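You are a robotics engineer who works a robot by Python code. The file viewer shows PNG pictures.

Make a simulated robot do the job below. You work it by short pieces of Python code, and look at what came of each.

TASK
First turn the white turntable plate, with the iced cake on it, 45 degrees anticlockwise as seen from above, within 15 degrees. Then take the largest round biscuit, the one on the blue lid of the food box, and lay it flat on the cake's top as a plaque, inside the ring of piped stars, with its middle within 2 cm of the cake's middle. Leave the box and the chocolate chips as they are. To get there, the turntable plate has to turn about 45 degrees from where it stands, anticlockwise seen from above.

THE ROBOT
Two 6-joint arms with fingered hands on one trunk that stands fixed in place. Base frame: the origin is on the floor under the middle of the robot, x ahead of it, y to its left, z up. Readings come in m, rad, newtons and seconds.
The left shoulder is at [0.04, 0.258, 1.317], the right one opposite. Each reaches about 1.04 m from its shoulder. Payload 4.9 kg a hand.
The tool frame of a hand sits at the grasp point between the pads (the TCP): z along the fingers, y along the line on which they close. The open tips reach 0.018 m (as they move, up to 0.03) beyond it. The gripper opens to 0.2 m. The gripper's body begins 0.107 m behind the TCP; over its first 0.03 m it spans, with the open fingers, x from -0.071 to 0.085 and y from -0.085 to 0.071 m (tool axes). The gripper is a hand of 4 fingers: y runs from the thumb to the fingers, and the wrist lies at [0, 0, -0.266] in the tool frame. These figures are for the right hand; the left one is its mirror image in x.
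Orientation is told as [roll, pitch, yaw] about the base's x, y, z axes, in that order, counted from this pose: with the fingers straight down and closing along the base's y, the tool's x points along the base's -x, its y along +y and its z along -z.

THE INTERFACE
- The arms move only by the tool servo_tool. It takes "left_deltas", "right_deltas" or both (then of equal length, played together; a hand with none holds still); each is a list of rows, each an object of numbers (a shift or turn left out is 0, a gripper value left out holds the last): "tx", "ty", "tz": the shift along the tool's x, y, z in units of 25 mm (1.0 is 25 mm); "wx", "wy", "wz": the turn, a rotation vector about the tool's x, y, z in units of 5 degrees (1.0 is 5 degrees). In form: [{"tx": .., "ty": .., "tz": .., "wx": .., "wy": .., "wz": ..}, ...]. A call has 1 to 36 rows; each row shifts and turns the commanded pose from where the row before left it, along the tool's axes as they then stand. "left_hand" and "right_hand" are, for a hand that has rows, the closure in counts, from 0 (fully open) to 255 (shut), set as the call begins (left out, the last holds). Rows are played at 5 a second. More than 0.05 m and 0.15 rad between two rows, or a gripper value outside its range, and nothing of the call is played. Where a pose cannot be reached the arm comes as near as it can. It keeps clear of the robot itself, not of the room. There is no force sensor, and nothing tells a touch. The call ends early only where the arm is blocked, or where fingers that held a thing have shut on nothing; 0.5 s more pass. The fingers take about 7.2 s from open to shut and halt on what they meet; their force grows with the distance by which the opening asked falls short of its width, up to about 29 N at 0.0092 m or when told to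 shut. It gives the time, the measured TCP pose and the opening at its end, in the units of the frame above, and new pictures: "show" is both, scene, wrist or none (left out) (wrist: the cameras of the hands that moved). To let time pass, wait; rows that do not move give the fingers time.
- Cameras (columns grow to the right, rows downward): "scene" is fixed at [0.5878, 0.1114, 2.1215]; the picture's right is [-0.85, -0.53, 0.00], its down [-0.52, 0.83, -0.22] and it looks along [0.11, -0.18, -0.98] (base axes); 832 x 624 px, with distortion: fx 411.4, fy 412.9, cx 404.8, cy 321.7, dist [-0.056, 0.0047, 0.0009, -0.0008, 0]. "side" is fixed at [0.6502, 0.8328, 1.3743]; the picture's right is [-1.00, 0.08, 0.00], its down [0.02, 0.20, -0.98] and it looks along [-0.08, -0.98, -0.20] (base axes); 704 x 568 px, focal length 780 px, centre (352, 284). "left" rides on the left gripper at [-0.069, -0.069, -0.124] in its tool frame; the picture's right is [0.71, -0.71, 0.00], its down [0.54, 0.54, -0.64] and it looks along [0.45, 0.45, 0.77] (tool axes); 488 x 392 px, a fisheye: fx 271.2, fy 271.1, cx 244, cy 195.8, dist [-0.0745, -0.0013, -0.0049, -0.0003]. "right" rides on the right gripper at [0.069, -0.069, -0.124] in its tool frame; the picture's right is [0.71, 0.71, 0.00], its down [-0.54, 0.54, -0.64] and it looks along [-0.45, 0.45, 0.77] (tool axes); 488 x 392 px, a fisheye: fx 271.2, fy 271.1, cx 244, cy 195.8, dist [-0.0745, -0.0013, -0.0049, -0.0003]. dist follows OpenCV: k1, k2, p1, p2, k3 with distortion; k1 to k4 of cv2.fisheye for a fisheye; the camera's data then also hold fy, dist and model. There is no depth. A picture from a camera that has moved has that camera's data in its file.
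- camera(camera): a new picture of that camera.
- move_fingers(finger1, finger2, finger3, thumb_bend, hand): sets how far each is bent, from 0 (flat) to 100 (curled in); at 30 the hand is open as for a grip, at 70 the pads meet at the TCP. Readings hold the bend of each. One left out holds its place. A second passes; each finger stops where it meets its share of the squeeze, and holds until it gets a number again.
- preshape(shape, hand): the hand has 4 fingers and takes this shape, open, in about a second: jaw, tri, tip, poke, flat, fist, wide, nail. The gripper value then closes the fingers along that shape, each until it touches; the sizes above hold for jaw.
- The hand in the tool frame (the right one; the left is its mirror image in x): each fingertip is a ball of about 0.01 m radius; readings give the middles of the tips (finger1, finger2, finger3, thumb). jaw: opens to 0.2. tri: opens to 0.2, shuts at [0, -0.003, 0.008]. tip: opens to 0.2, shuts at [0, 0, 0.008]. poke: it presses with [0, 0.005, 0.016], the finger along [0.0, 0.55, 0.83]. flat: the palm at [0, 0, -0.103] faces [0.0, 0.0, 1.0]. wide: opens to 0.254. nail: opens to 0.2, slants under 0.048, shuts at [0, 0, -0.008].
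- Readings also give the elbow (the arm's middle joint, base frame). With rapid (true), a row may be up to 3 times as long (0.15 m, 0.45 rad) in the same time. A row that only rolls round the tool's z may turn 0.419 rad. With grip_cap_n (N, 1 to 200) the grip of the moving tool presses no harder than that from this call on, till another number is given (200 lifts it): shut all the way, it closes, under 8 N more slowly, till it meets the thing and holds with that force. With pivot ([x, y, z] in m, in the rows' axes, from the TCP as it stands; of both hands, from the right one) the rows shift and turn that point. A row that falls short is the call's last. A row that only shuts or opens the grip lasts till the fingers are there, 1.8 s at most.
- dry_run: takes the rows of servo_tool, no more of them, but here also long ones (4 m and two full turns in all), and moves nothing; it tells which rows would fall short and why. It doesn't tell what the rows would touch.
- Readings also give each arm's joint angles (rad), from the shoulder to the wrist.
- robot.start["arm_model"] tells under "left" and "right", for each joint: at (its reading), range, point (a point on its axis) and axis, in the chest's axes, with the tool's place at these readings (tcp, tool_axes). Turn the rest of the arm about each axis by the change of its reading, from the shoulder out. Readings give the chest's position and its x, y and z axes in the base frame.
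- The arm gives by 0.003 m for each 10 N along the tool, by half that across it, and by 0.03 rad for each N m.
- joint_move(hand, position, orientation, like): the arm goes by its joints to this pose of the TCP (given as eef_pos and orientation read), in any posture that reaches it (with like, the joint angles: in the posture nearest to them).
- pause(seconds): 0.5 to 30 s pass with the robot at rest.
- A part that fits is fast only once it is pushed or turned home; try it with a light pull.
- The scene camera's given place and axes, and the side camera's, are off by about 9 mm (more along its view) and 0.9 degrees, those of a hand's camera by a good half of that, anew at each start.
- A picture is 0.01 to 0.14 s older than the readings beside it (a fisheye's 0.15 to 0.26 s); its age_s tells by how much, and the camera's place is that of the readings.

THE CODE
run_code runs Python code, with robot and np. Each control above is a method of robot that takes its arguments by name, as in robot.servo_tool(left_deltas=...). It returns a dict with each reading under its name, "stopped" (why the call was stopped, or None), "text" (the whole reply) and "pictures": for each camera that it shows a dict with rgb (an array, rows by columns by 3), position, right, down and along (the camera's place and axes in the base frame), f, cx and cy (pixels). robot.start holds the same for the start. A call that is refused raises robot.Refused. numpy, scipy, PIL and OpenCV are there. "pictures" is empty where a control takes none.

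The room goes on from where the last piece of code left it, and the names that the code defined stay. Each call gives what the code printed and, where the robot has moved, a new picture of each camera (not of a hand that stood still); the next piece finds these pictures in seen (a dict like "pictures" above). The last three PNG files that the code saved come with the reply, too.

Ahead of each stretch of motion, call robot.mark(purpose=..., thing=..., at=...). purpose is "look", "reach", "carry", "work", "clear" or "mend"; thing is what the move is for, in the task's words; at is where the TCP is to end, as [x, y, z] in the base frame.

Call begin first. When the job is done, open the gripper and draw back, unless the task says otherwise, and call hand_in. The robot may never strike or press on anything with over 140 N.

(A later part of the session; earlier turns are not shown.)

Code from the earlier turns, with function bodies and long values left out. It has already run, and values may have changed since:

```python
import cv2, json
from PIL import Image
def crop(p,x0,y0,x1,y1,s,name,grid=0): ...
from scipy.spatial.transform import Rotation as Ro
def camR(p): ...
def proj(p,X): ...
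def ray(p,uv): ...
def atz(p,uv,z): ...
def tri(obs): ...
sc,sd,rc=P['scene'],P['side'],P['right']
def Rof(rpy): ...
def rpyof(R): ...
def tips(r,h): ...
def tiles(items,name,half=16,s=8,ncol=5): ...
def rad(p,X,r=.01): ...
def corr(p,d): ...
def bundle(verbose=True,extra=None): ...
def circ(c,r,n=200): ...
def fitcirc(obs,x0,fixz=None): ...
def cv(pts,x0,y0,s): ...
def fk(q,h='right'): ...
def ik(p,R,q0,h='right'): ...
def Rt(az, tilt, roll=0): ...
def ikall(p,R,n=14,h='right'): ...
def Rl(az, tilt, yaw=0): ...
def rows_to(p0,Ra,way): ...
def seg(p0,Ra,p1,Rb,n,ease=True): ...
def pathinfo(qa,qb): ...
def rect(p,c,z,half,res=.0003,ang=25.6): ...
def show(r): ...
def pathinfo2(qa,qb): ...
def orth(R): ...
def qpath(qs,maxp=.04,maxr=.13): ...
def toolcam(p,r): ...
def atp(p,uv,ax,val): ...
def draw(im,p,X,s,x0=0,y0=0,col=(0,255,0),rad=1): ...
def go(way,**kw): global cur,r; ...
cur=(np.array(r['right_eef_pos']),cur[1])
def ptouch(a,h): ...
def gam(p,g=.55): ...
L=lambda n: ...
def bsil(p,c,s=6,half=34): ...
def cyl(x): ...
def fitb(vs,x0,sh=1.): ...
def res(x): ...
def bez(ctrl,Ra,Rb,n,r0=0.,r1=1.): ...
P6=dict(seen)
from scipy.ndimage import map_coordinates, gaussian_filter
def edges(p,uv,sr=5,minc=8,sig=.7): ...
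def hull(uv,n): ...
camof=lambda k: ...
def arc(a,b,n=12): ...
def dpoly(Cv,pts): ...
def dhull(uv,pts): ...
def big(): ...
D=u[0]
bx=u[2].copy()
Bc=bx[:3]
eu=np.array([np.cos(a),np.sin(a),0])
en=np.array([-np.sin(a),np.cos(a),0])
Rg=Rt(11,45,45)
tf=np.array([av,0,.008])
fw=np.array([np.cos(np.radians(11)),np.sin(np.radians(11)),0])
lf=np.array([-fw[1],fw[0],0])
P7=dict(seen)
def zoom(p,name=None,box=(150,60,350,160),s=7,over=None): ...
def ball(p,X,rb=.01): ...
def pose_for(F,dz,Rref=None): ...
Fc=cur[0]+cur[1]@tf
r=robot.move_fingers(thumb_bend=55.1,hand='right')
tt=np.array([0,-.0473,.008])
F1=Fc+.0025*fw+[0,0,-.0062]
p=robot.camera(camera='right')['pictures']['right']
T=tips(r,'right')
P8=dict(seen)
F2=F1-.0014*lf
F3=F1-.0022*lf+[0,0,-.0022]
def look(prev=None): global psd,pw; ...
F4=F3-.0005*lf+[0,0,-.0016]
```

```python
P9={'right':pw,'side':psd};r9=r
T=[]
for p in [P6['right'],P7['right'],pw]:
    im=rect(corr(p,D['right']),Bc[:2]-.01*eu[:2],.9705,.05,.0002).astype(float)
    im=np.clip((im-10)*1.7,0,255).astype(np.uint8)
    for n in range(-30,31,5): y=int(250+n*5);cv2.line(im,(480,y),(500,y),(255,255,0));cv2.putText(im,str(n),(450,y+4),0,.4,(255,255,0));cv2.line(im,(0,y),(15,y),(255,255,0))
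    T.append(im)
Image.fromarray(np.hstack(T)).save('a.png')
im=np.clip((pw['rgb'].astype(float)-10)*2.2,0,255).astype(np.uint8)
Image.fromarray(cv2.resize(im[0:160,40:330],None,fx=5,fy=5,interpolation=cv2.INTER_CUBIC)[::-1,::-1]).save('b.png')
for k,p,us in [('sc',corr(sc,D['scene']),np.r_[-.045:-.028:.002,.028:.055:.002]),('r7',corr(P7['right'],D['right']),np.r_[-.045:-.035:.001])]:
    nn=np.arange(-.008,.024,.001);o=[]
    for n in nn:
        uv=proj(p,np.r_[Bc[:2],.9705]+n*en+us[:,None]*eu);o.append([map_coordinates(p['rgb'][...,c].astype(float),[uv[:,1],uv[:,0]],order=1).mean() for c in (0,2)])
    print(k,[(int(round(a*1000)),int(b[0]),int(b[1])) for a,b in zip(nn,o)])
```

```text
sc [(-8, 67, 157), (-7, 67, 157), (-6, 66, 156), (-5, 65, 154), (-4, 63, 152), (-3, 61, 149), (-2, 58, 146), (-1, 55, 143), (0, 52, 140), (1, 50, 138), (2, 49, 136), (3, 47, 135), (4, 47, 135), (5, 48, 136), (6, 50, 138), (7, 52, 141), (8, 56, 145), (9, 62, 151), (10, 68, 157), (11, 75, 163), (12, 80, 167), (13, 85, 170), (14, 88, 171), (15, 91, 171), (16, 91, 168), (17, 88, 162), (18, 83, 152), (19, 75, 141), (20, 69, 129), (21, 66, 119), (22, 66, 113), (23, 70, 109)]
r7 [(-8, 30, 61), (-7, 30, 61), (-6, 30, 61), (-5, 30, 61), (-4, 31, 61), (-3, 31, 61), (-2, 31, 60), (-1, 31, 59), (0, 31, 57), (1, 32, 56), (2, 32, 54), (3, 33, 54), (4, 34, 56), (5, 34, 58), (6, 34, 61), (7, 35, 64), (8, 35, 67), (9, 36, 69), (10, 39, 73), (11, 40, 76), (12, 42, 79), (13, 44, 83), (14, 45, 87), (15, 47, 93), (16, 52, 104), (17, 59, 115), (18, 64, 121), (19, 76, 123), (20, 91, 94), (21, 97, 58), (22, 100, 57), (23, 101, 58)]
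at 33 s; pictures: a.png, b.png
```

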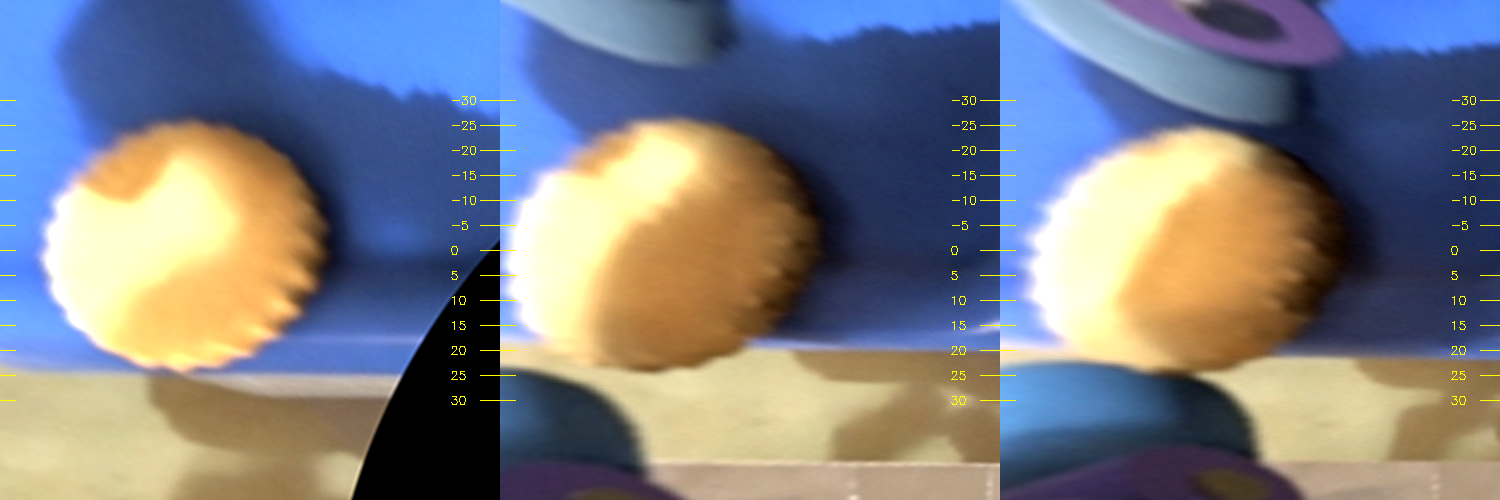

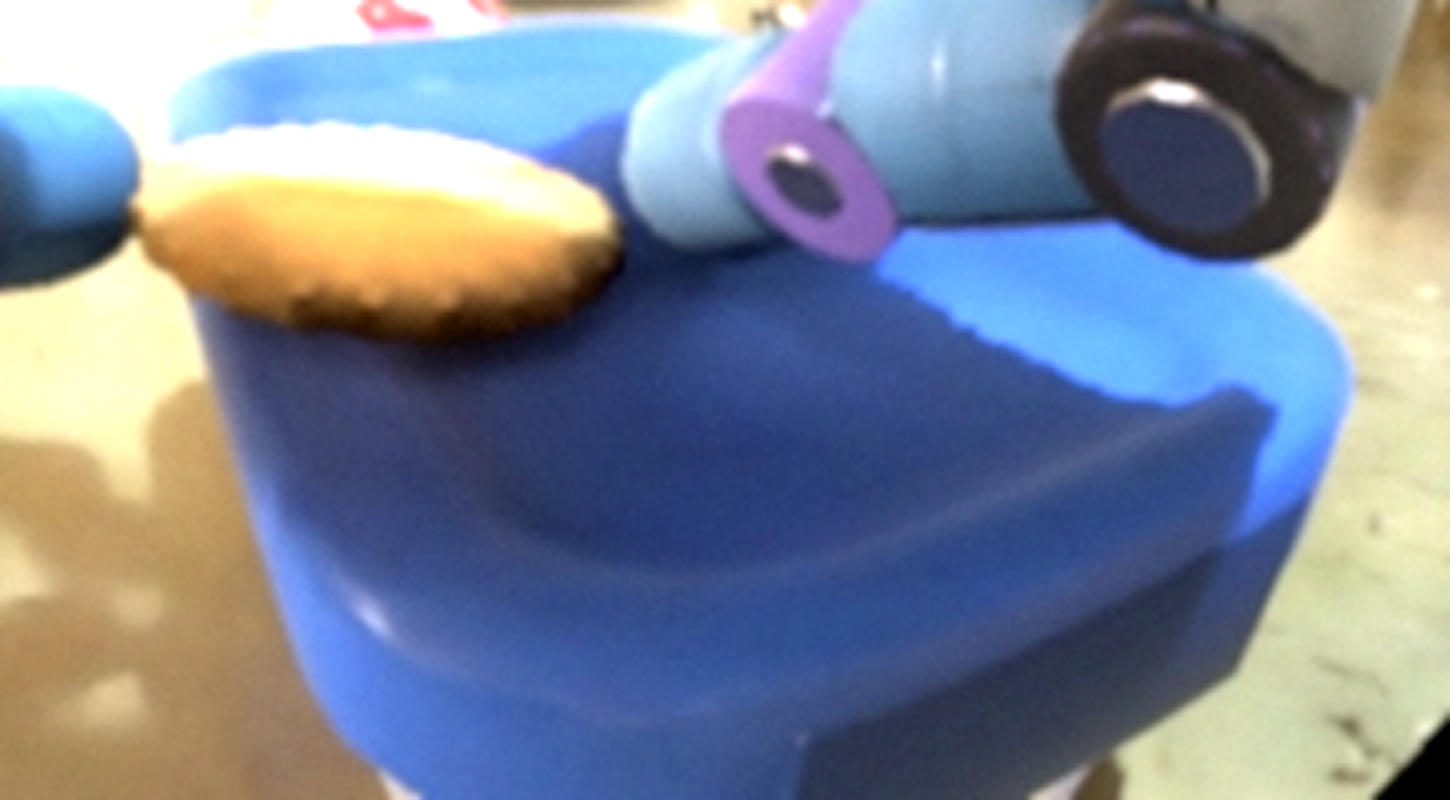

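```python
F5=F4+[0,0,.0014]
F6=F5+.008*lf
robot.mark(purpose='work',thing='largest round biscuit',at=pose_for(F5+.012*lf,.0017)[0].tolist())
go([pose_for(F5,.0017)]*2+seg(*pose_for(F5,.0017),*pose_for(F6,.0017),3));show(r);print(np.array(r['right_eef_pos'])-cur[0]);print(tips(r,'right').round(4))
look()
def shift(a,b,box):
    x0,y0,x1,y1=box;g=lambda p:cv2.cvtColor(p['rgb'][y0:y1,x0:x1],cv2.COLOR_RGB2GRAY).astype(np.float32)
    M=np.eye(2,3,dtype=np.float32);c,M=cv2.findTransformECC(g(a),g(b),M,cv2.MOTION_TRANSLATION);return round(c,3),M[:,2].round(2)
print('box shift px',shift(sd,psd,(5,385,45,430)))
```

```text
None 34.0 [0.9769, -0.2946, 1.0056] [0.626, -0.52, -0.796] w 0.0556 [53.0, 75.0, 75.0, 55.0] 
 [[0.0514, 0.0001, 0.008], [0.0007, 0.0348, -0.0387], [-0.0337, 0.0004, -0.0395], [-0.0001, -0.048, 0.0082]] [1.15, 0.094, 0.0, 0.494, 0.548, -1.035, -0.829]
[ 0.00126382 -0.00024237 -0.00101011]
[[ 0.9513 -0.2617  0.9745]
 [ 0.9624 -0.2719  1.0502]
 [ 0.9698 -0.32    1.0503]
 [ 0.9647 -0.3309  0.9755]]
box shift px (0.998, array([-0.06,  0.02], dtype=float32))
at 34 s; pictures: scene, right, side, a.png, c.png
```

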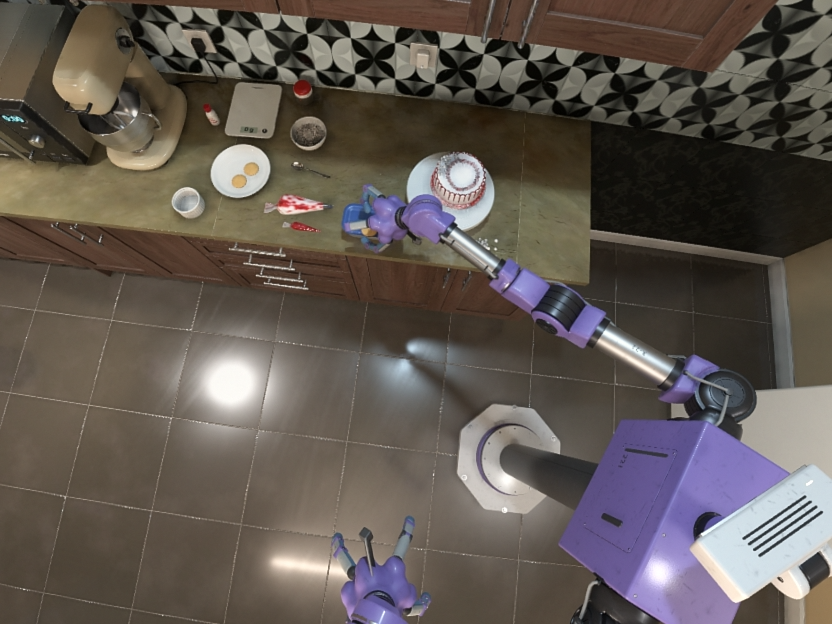

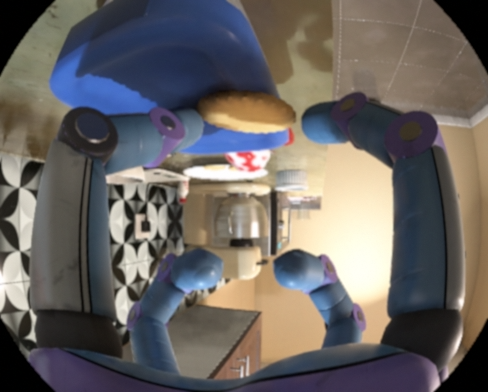

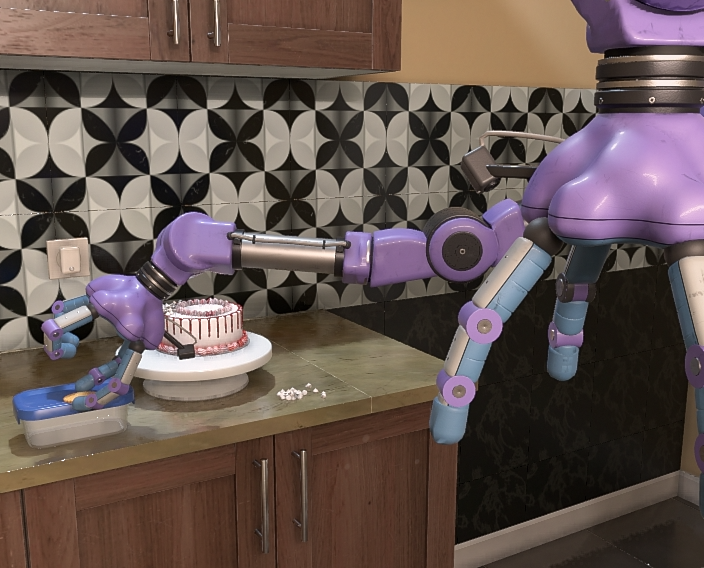

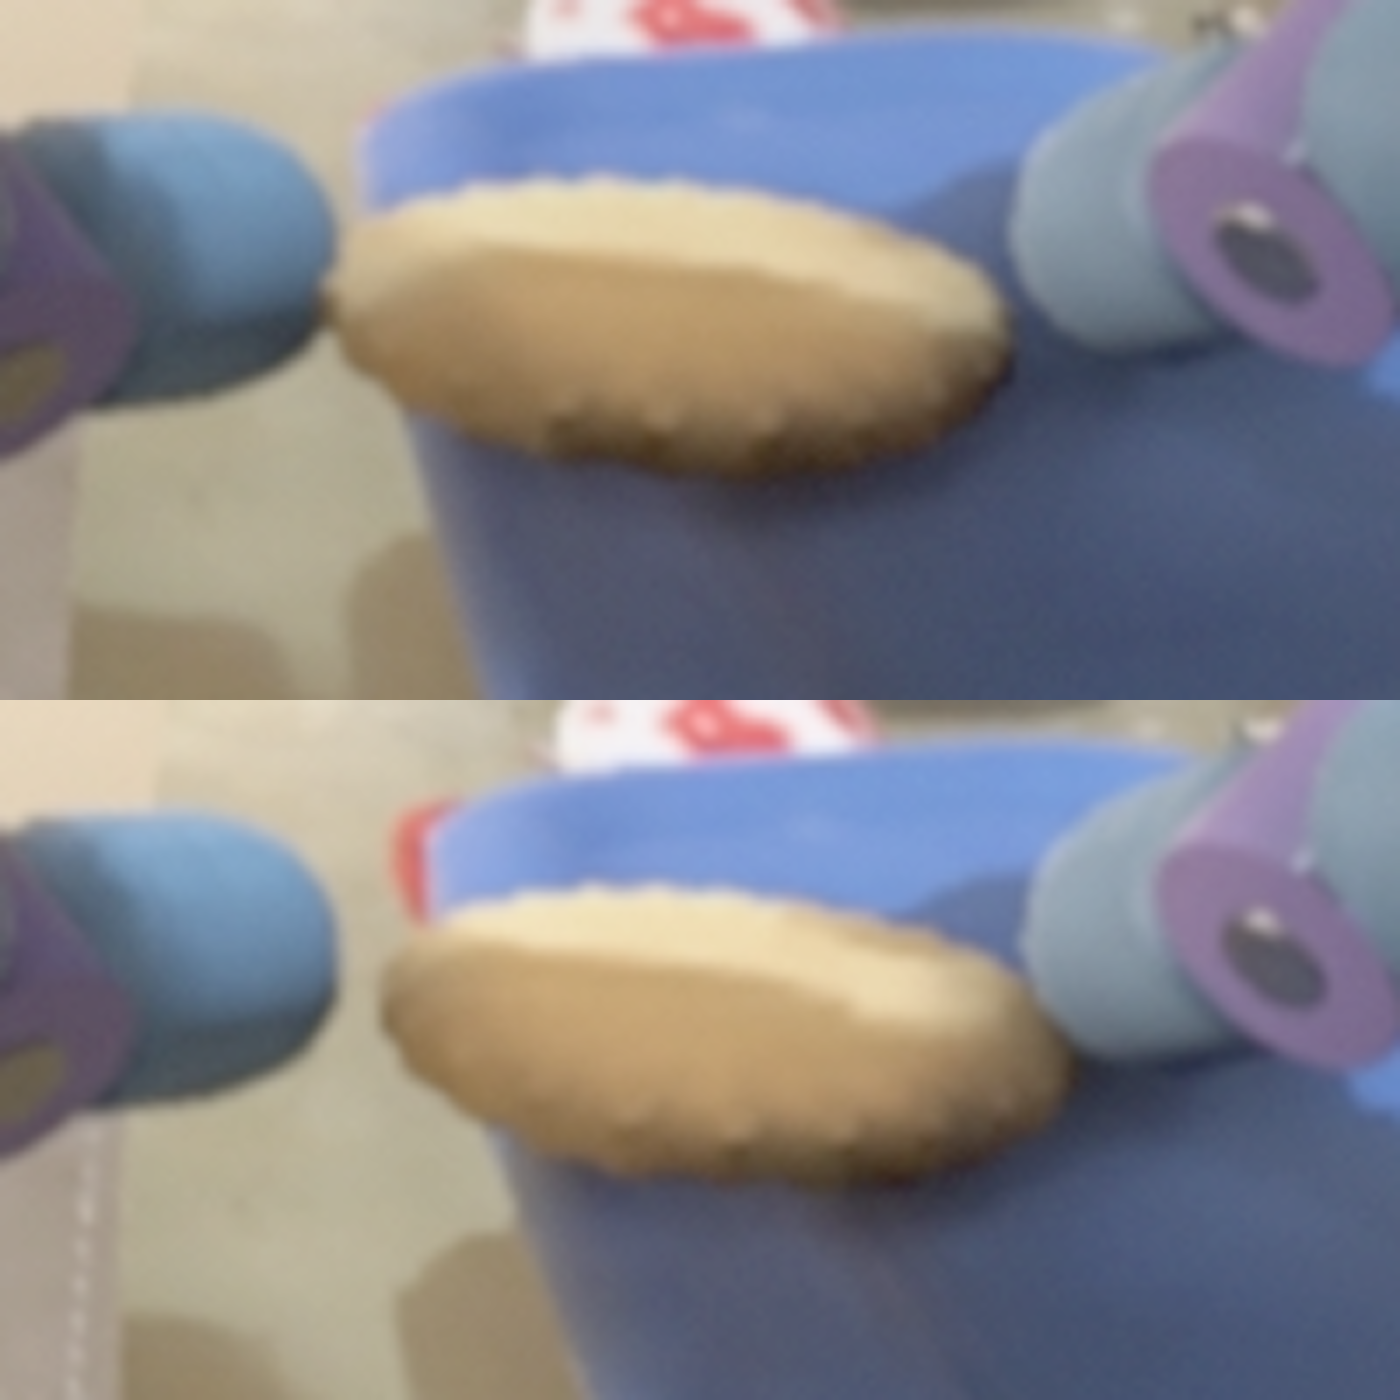

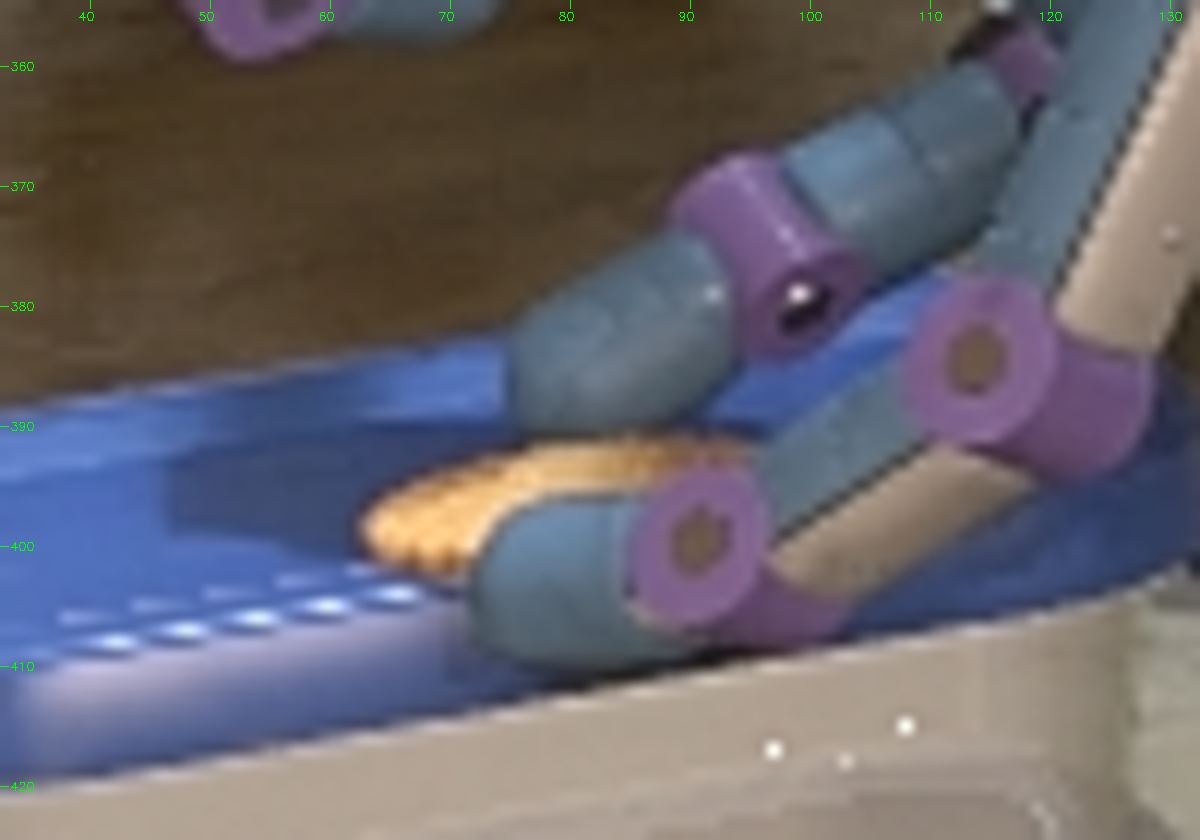

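```python
F7=F6+.008*lf;F8=F7-.0034*lf+[0,0,-.0012]
go(seg(*cur,*pose_for(F7,.0017),4)+[pose_for(F7,.0017)]*2+seg(*pose_for(F7,.0017),*pose_for(F8,.0027),3));show(r);print(np.array(r['right_eef_pos'])-cur[0]);print(tips(r,'right').round(4))
look();print('box shift px',shift(sd,psd,(5,385,45,430)))
```

```text
None 36.3 [0.9763, -0.2895, 1.0058] [0.614, -0.529, -0.788] w 0.0557 [53.0, 75.0, 75.0, 55.0] 
 [[0.0514, 0.0001, 0.008], [0.0007, 0.0348, -0.0387], [-0.0337, 0.0004, -0.0395], [-0.0001, -0.048, 0.0082]] [1.145, 0.084, 0.0, 0.506, 0.527, -1.044, -0.813]
[ 0.00163388 -0.00009878 -0.00014289]
[[ 0.9506 -0.2571  0.9743]
 [ 0.9618 -0.2662  1.0501]
 [ 0.9693 -0.3143  1.0509]
 [ 0.9641 -0.3262  0.9762]]
box shift px (0.998, array([-0.09, -0.01], dtype=float32))
at 36 s; pictures: scene, right, side, a.png, c.png
```

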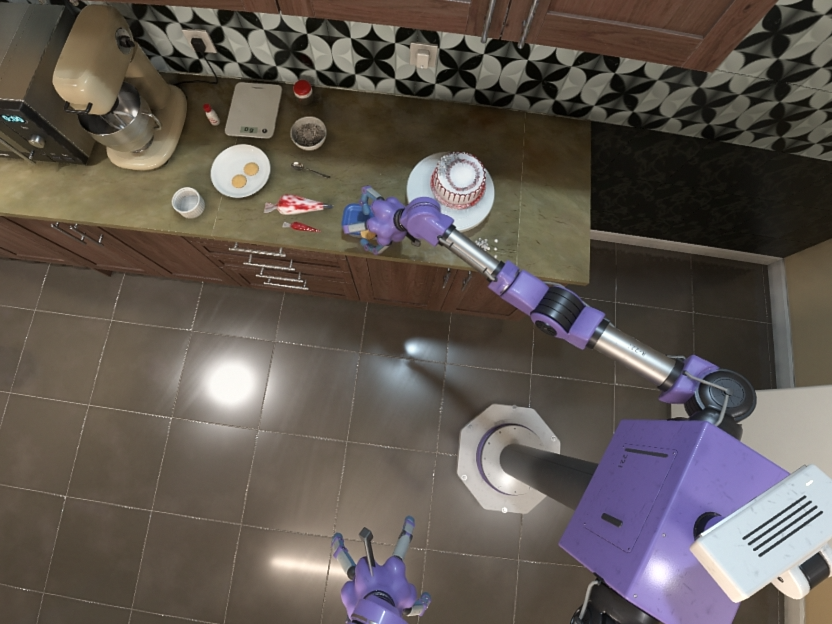

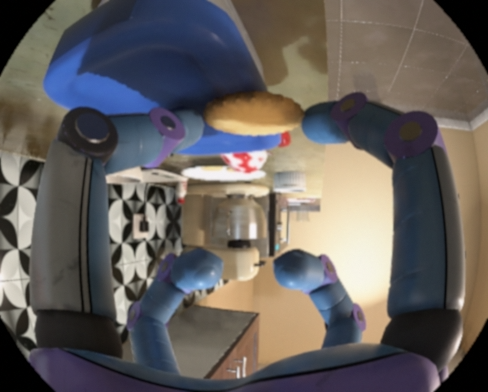

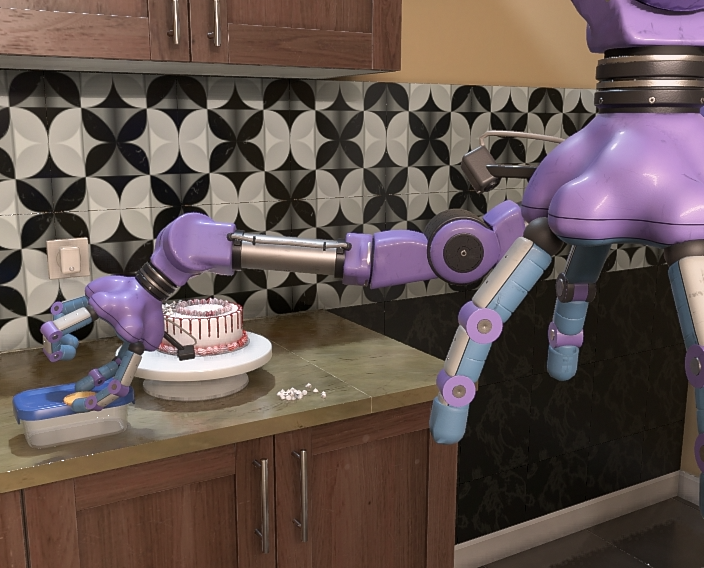

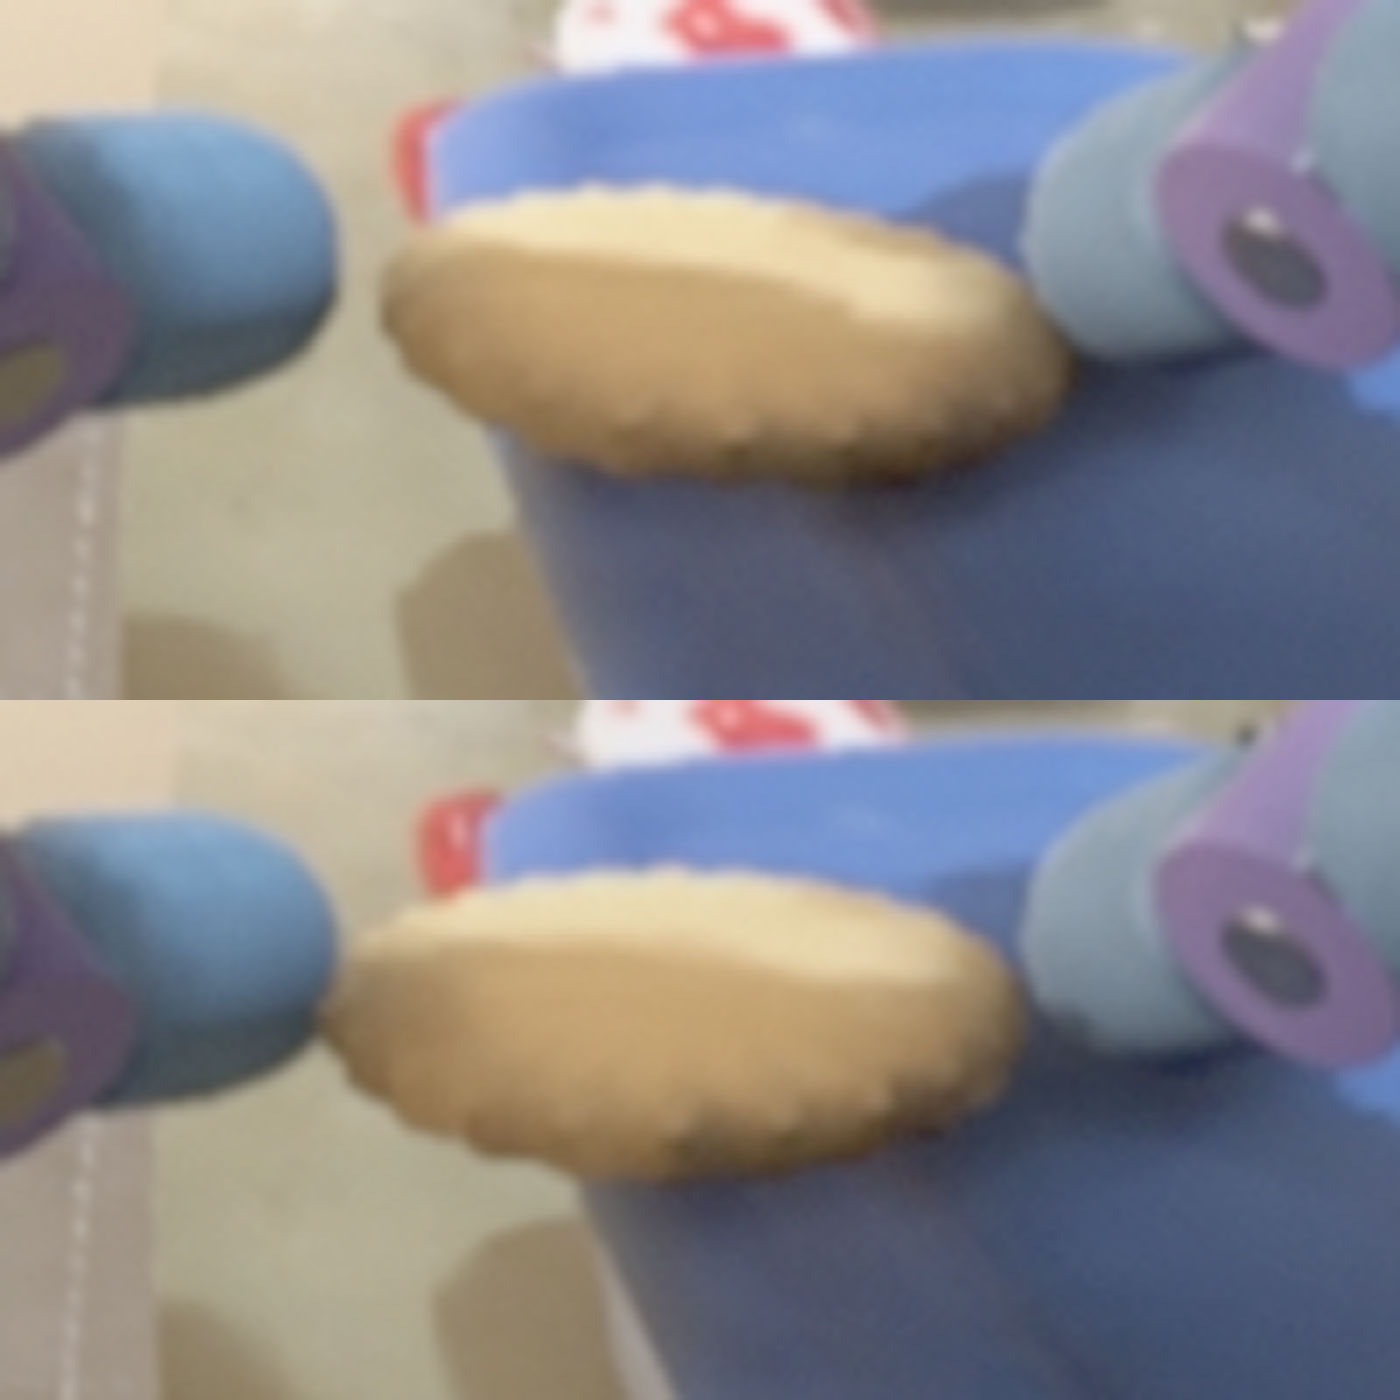

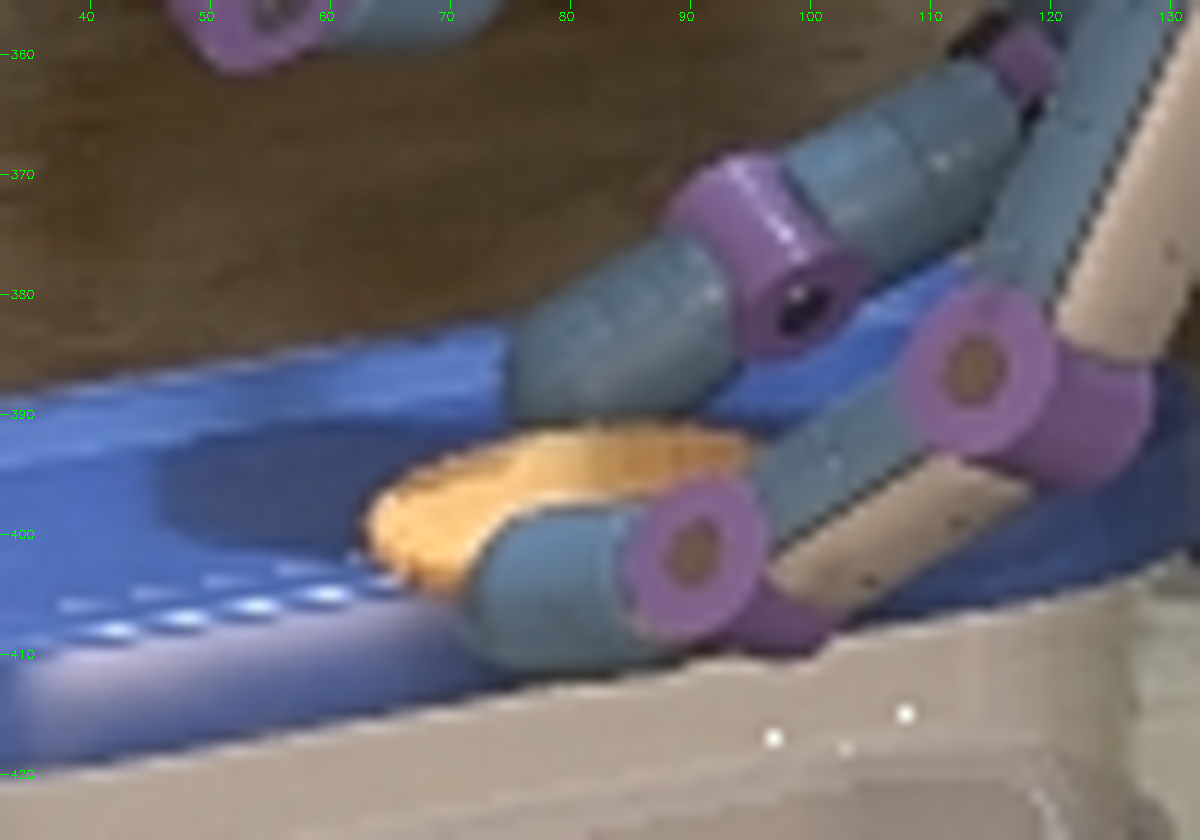

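```python
F9=F8-.0004*lf+[0,0,-.0013]
robot.mark(purpose='reach',thing='largest round biscuit',at=pose_for(F9,.0035)[0].tolist())
go(seg(*cur,*pose_for(F9,.0035),2));show(r);print(np.array(r['right_eef_pos'])-cur[0]);print(tips(r,'right').round(4))
look()
r=robot.move_fingers(thumb_bend=57.6,hand='right');show(r)
look();print('box shift px',shift(sd,psd,(5,385,45,430)))
```

```text
None 37.1 [0.9765, -0.2898, 1.0054] [0.607, -0.544, -0.785] w 0.0558 [53.0, 75.0, 75.0, 55.0] 
 [[0.0514, 0.0001, 0.008], [0.0007, 0.0348, -0.0387], [-0.0337, 0.0004, -0.0395], [-0.0001, -0.048, 0.0082]] [1.133, 0.08, 0.0, 0.525, 0.51, -1.038, -0.813]
[ 0.00183245 -0.00036445  0.0003354 ]
[[ 0.9511 -0.2578  0.9732]
 [ 0.9618 -0.2659  1.0492]
 [ 0.9692 -0.3139  1.0508]
 [ 0.9645 -0.3269  0.9763]]
None 38.3 [0.9765, -0.2897, 1.0043] [0.61, -0.546, -0.784] w 0.0521 [53.0, 75.0, 75.0, 57.0] 
 [[0.0514, 0.0001, 0.008], [0.0007, 0.0348, -0.0387], [-0.0337, 0.0004, -0.0395], [0.0003, -0.0412, 0.0074]] [1.133, 0.08, 0.0, 0.524, 0.511, -1.037, -0.815]
box shift px (0.999, array([-0.01, -0.01], dtype=float32))
at 38 s; pictures: scene, right, side, a.png, c.png
```

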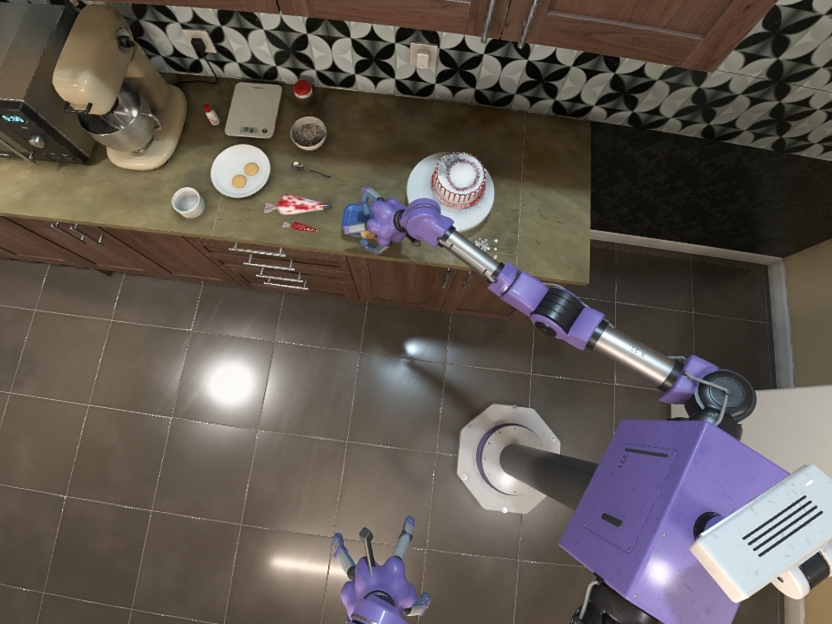

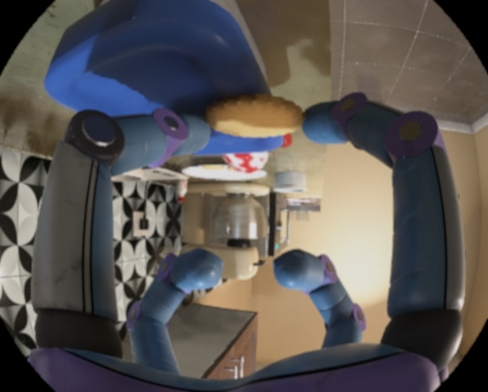

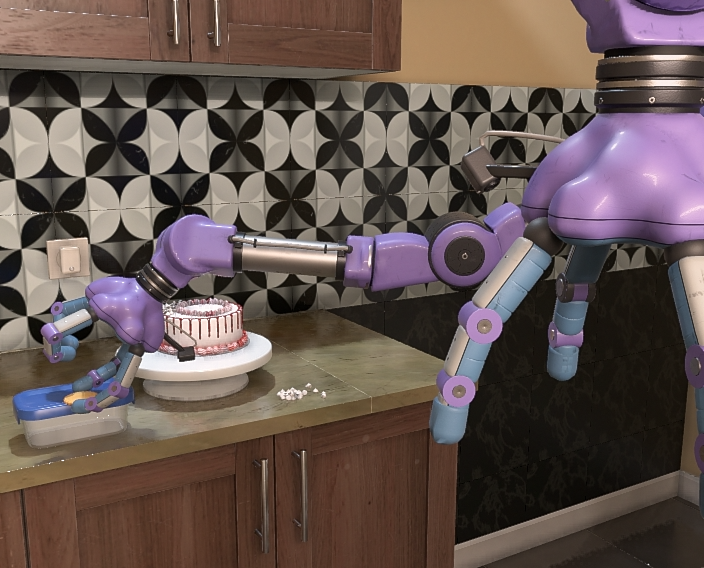

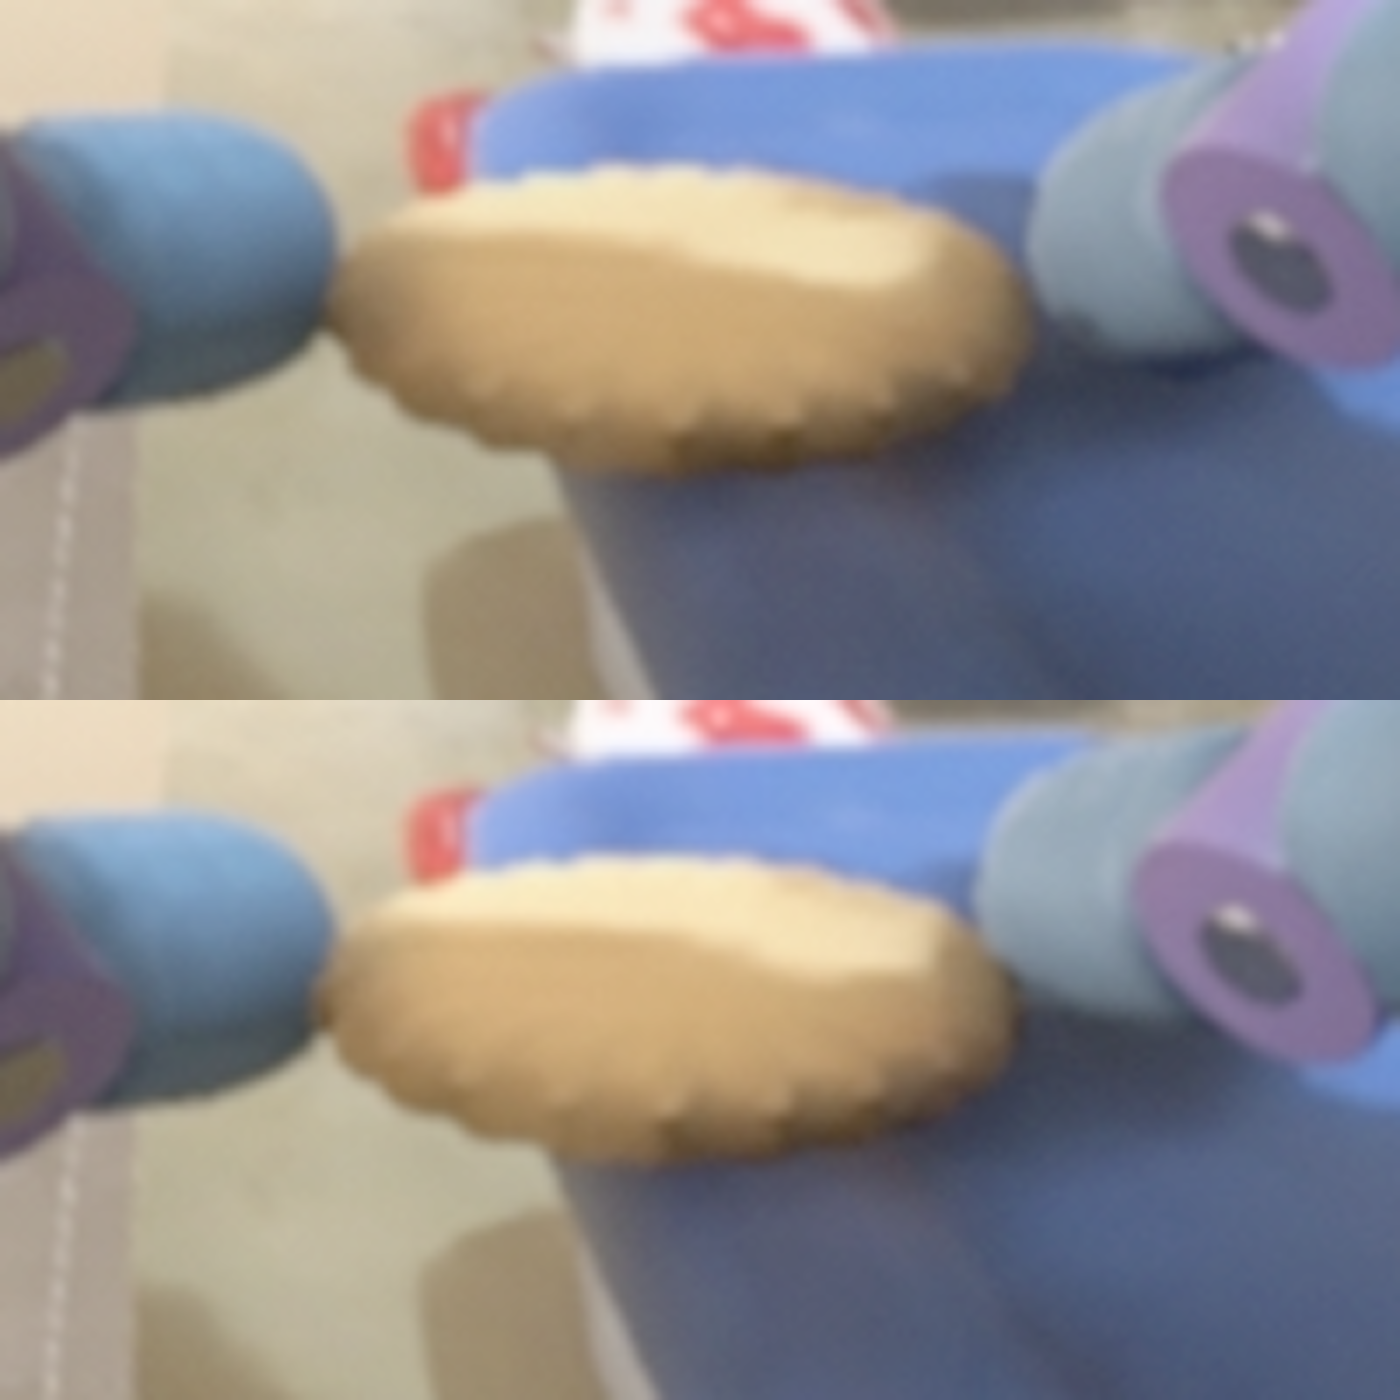

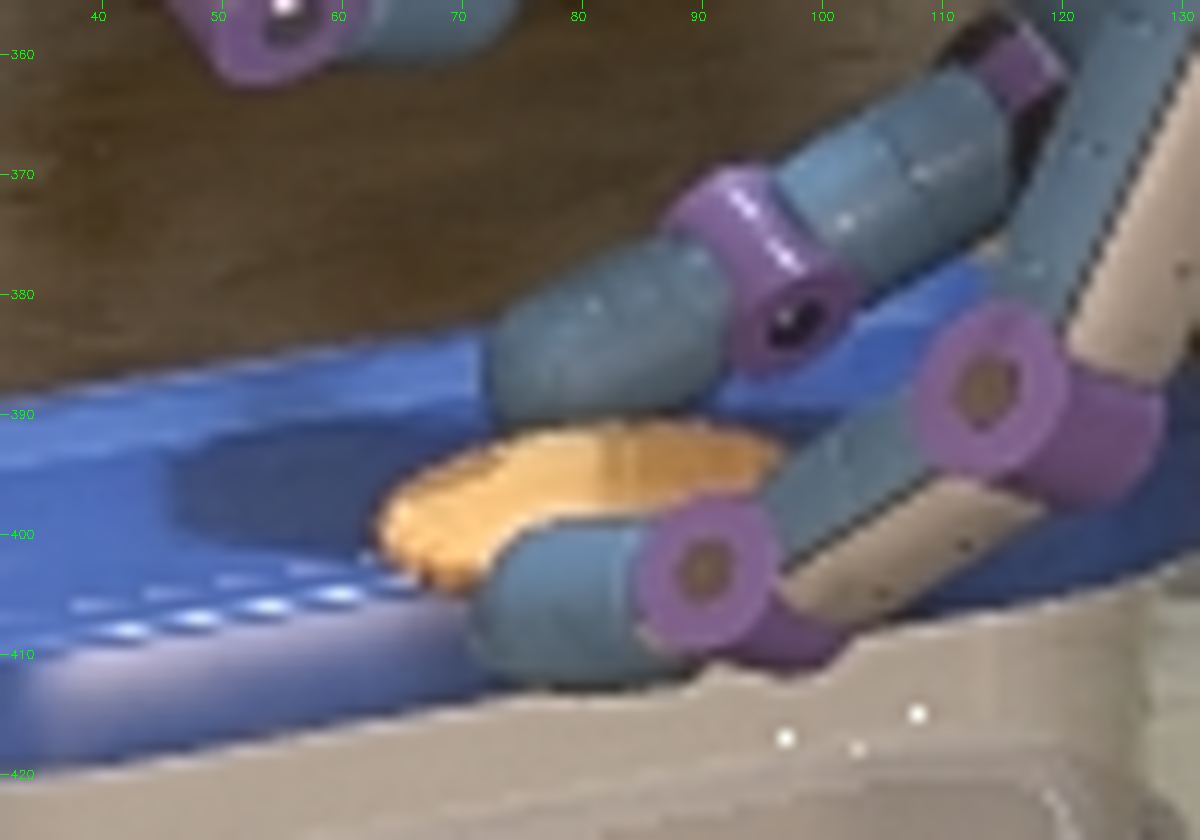

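```python
r=robot.move_fingers(thumb_bend=59.5,hand='right');show(r)
look()
```

```text
None 39.4 [0.9765, -0.2898, 1.0043] [0.61, -0.546, -0.784] w 0.0472 [53.0, 75.0, 75.0, 59.0] 
 [[0.0514, 0.0001, 0.008], [0.0007, 0.0348, -0.0387], [-0.0337, 0.0004, -0.0395], [-0.0001, -0.0321, 0.0052]] [1.133, 0.082, 0.0, 0.524, 0.511, -1.037, -0.815]
at 39 s; pictures: scene, right, side, a.png, c.png
```

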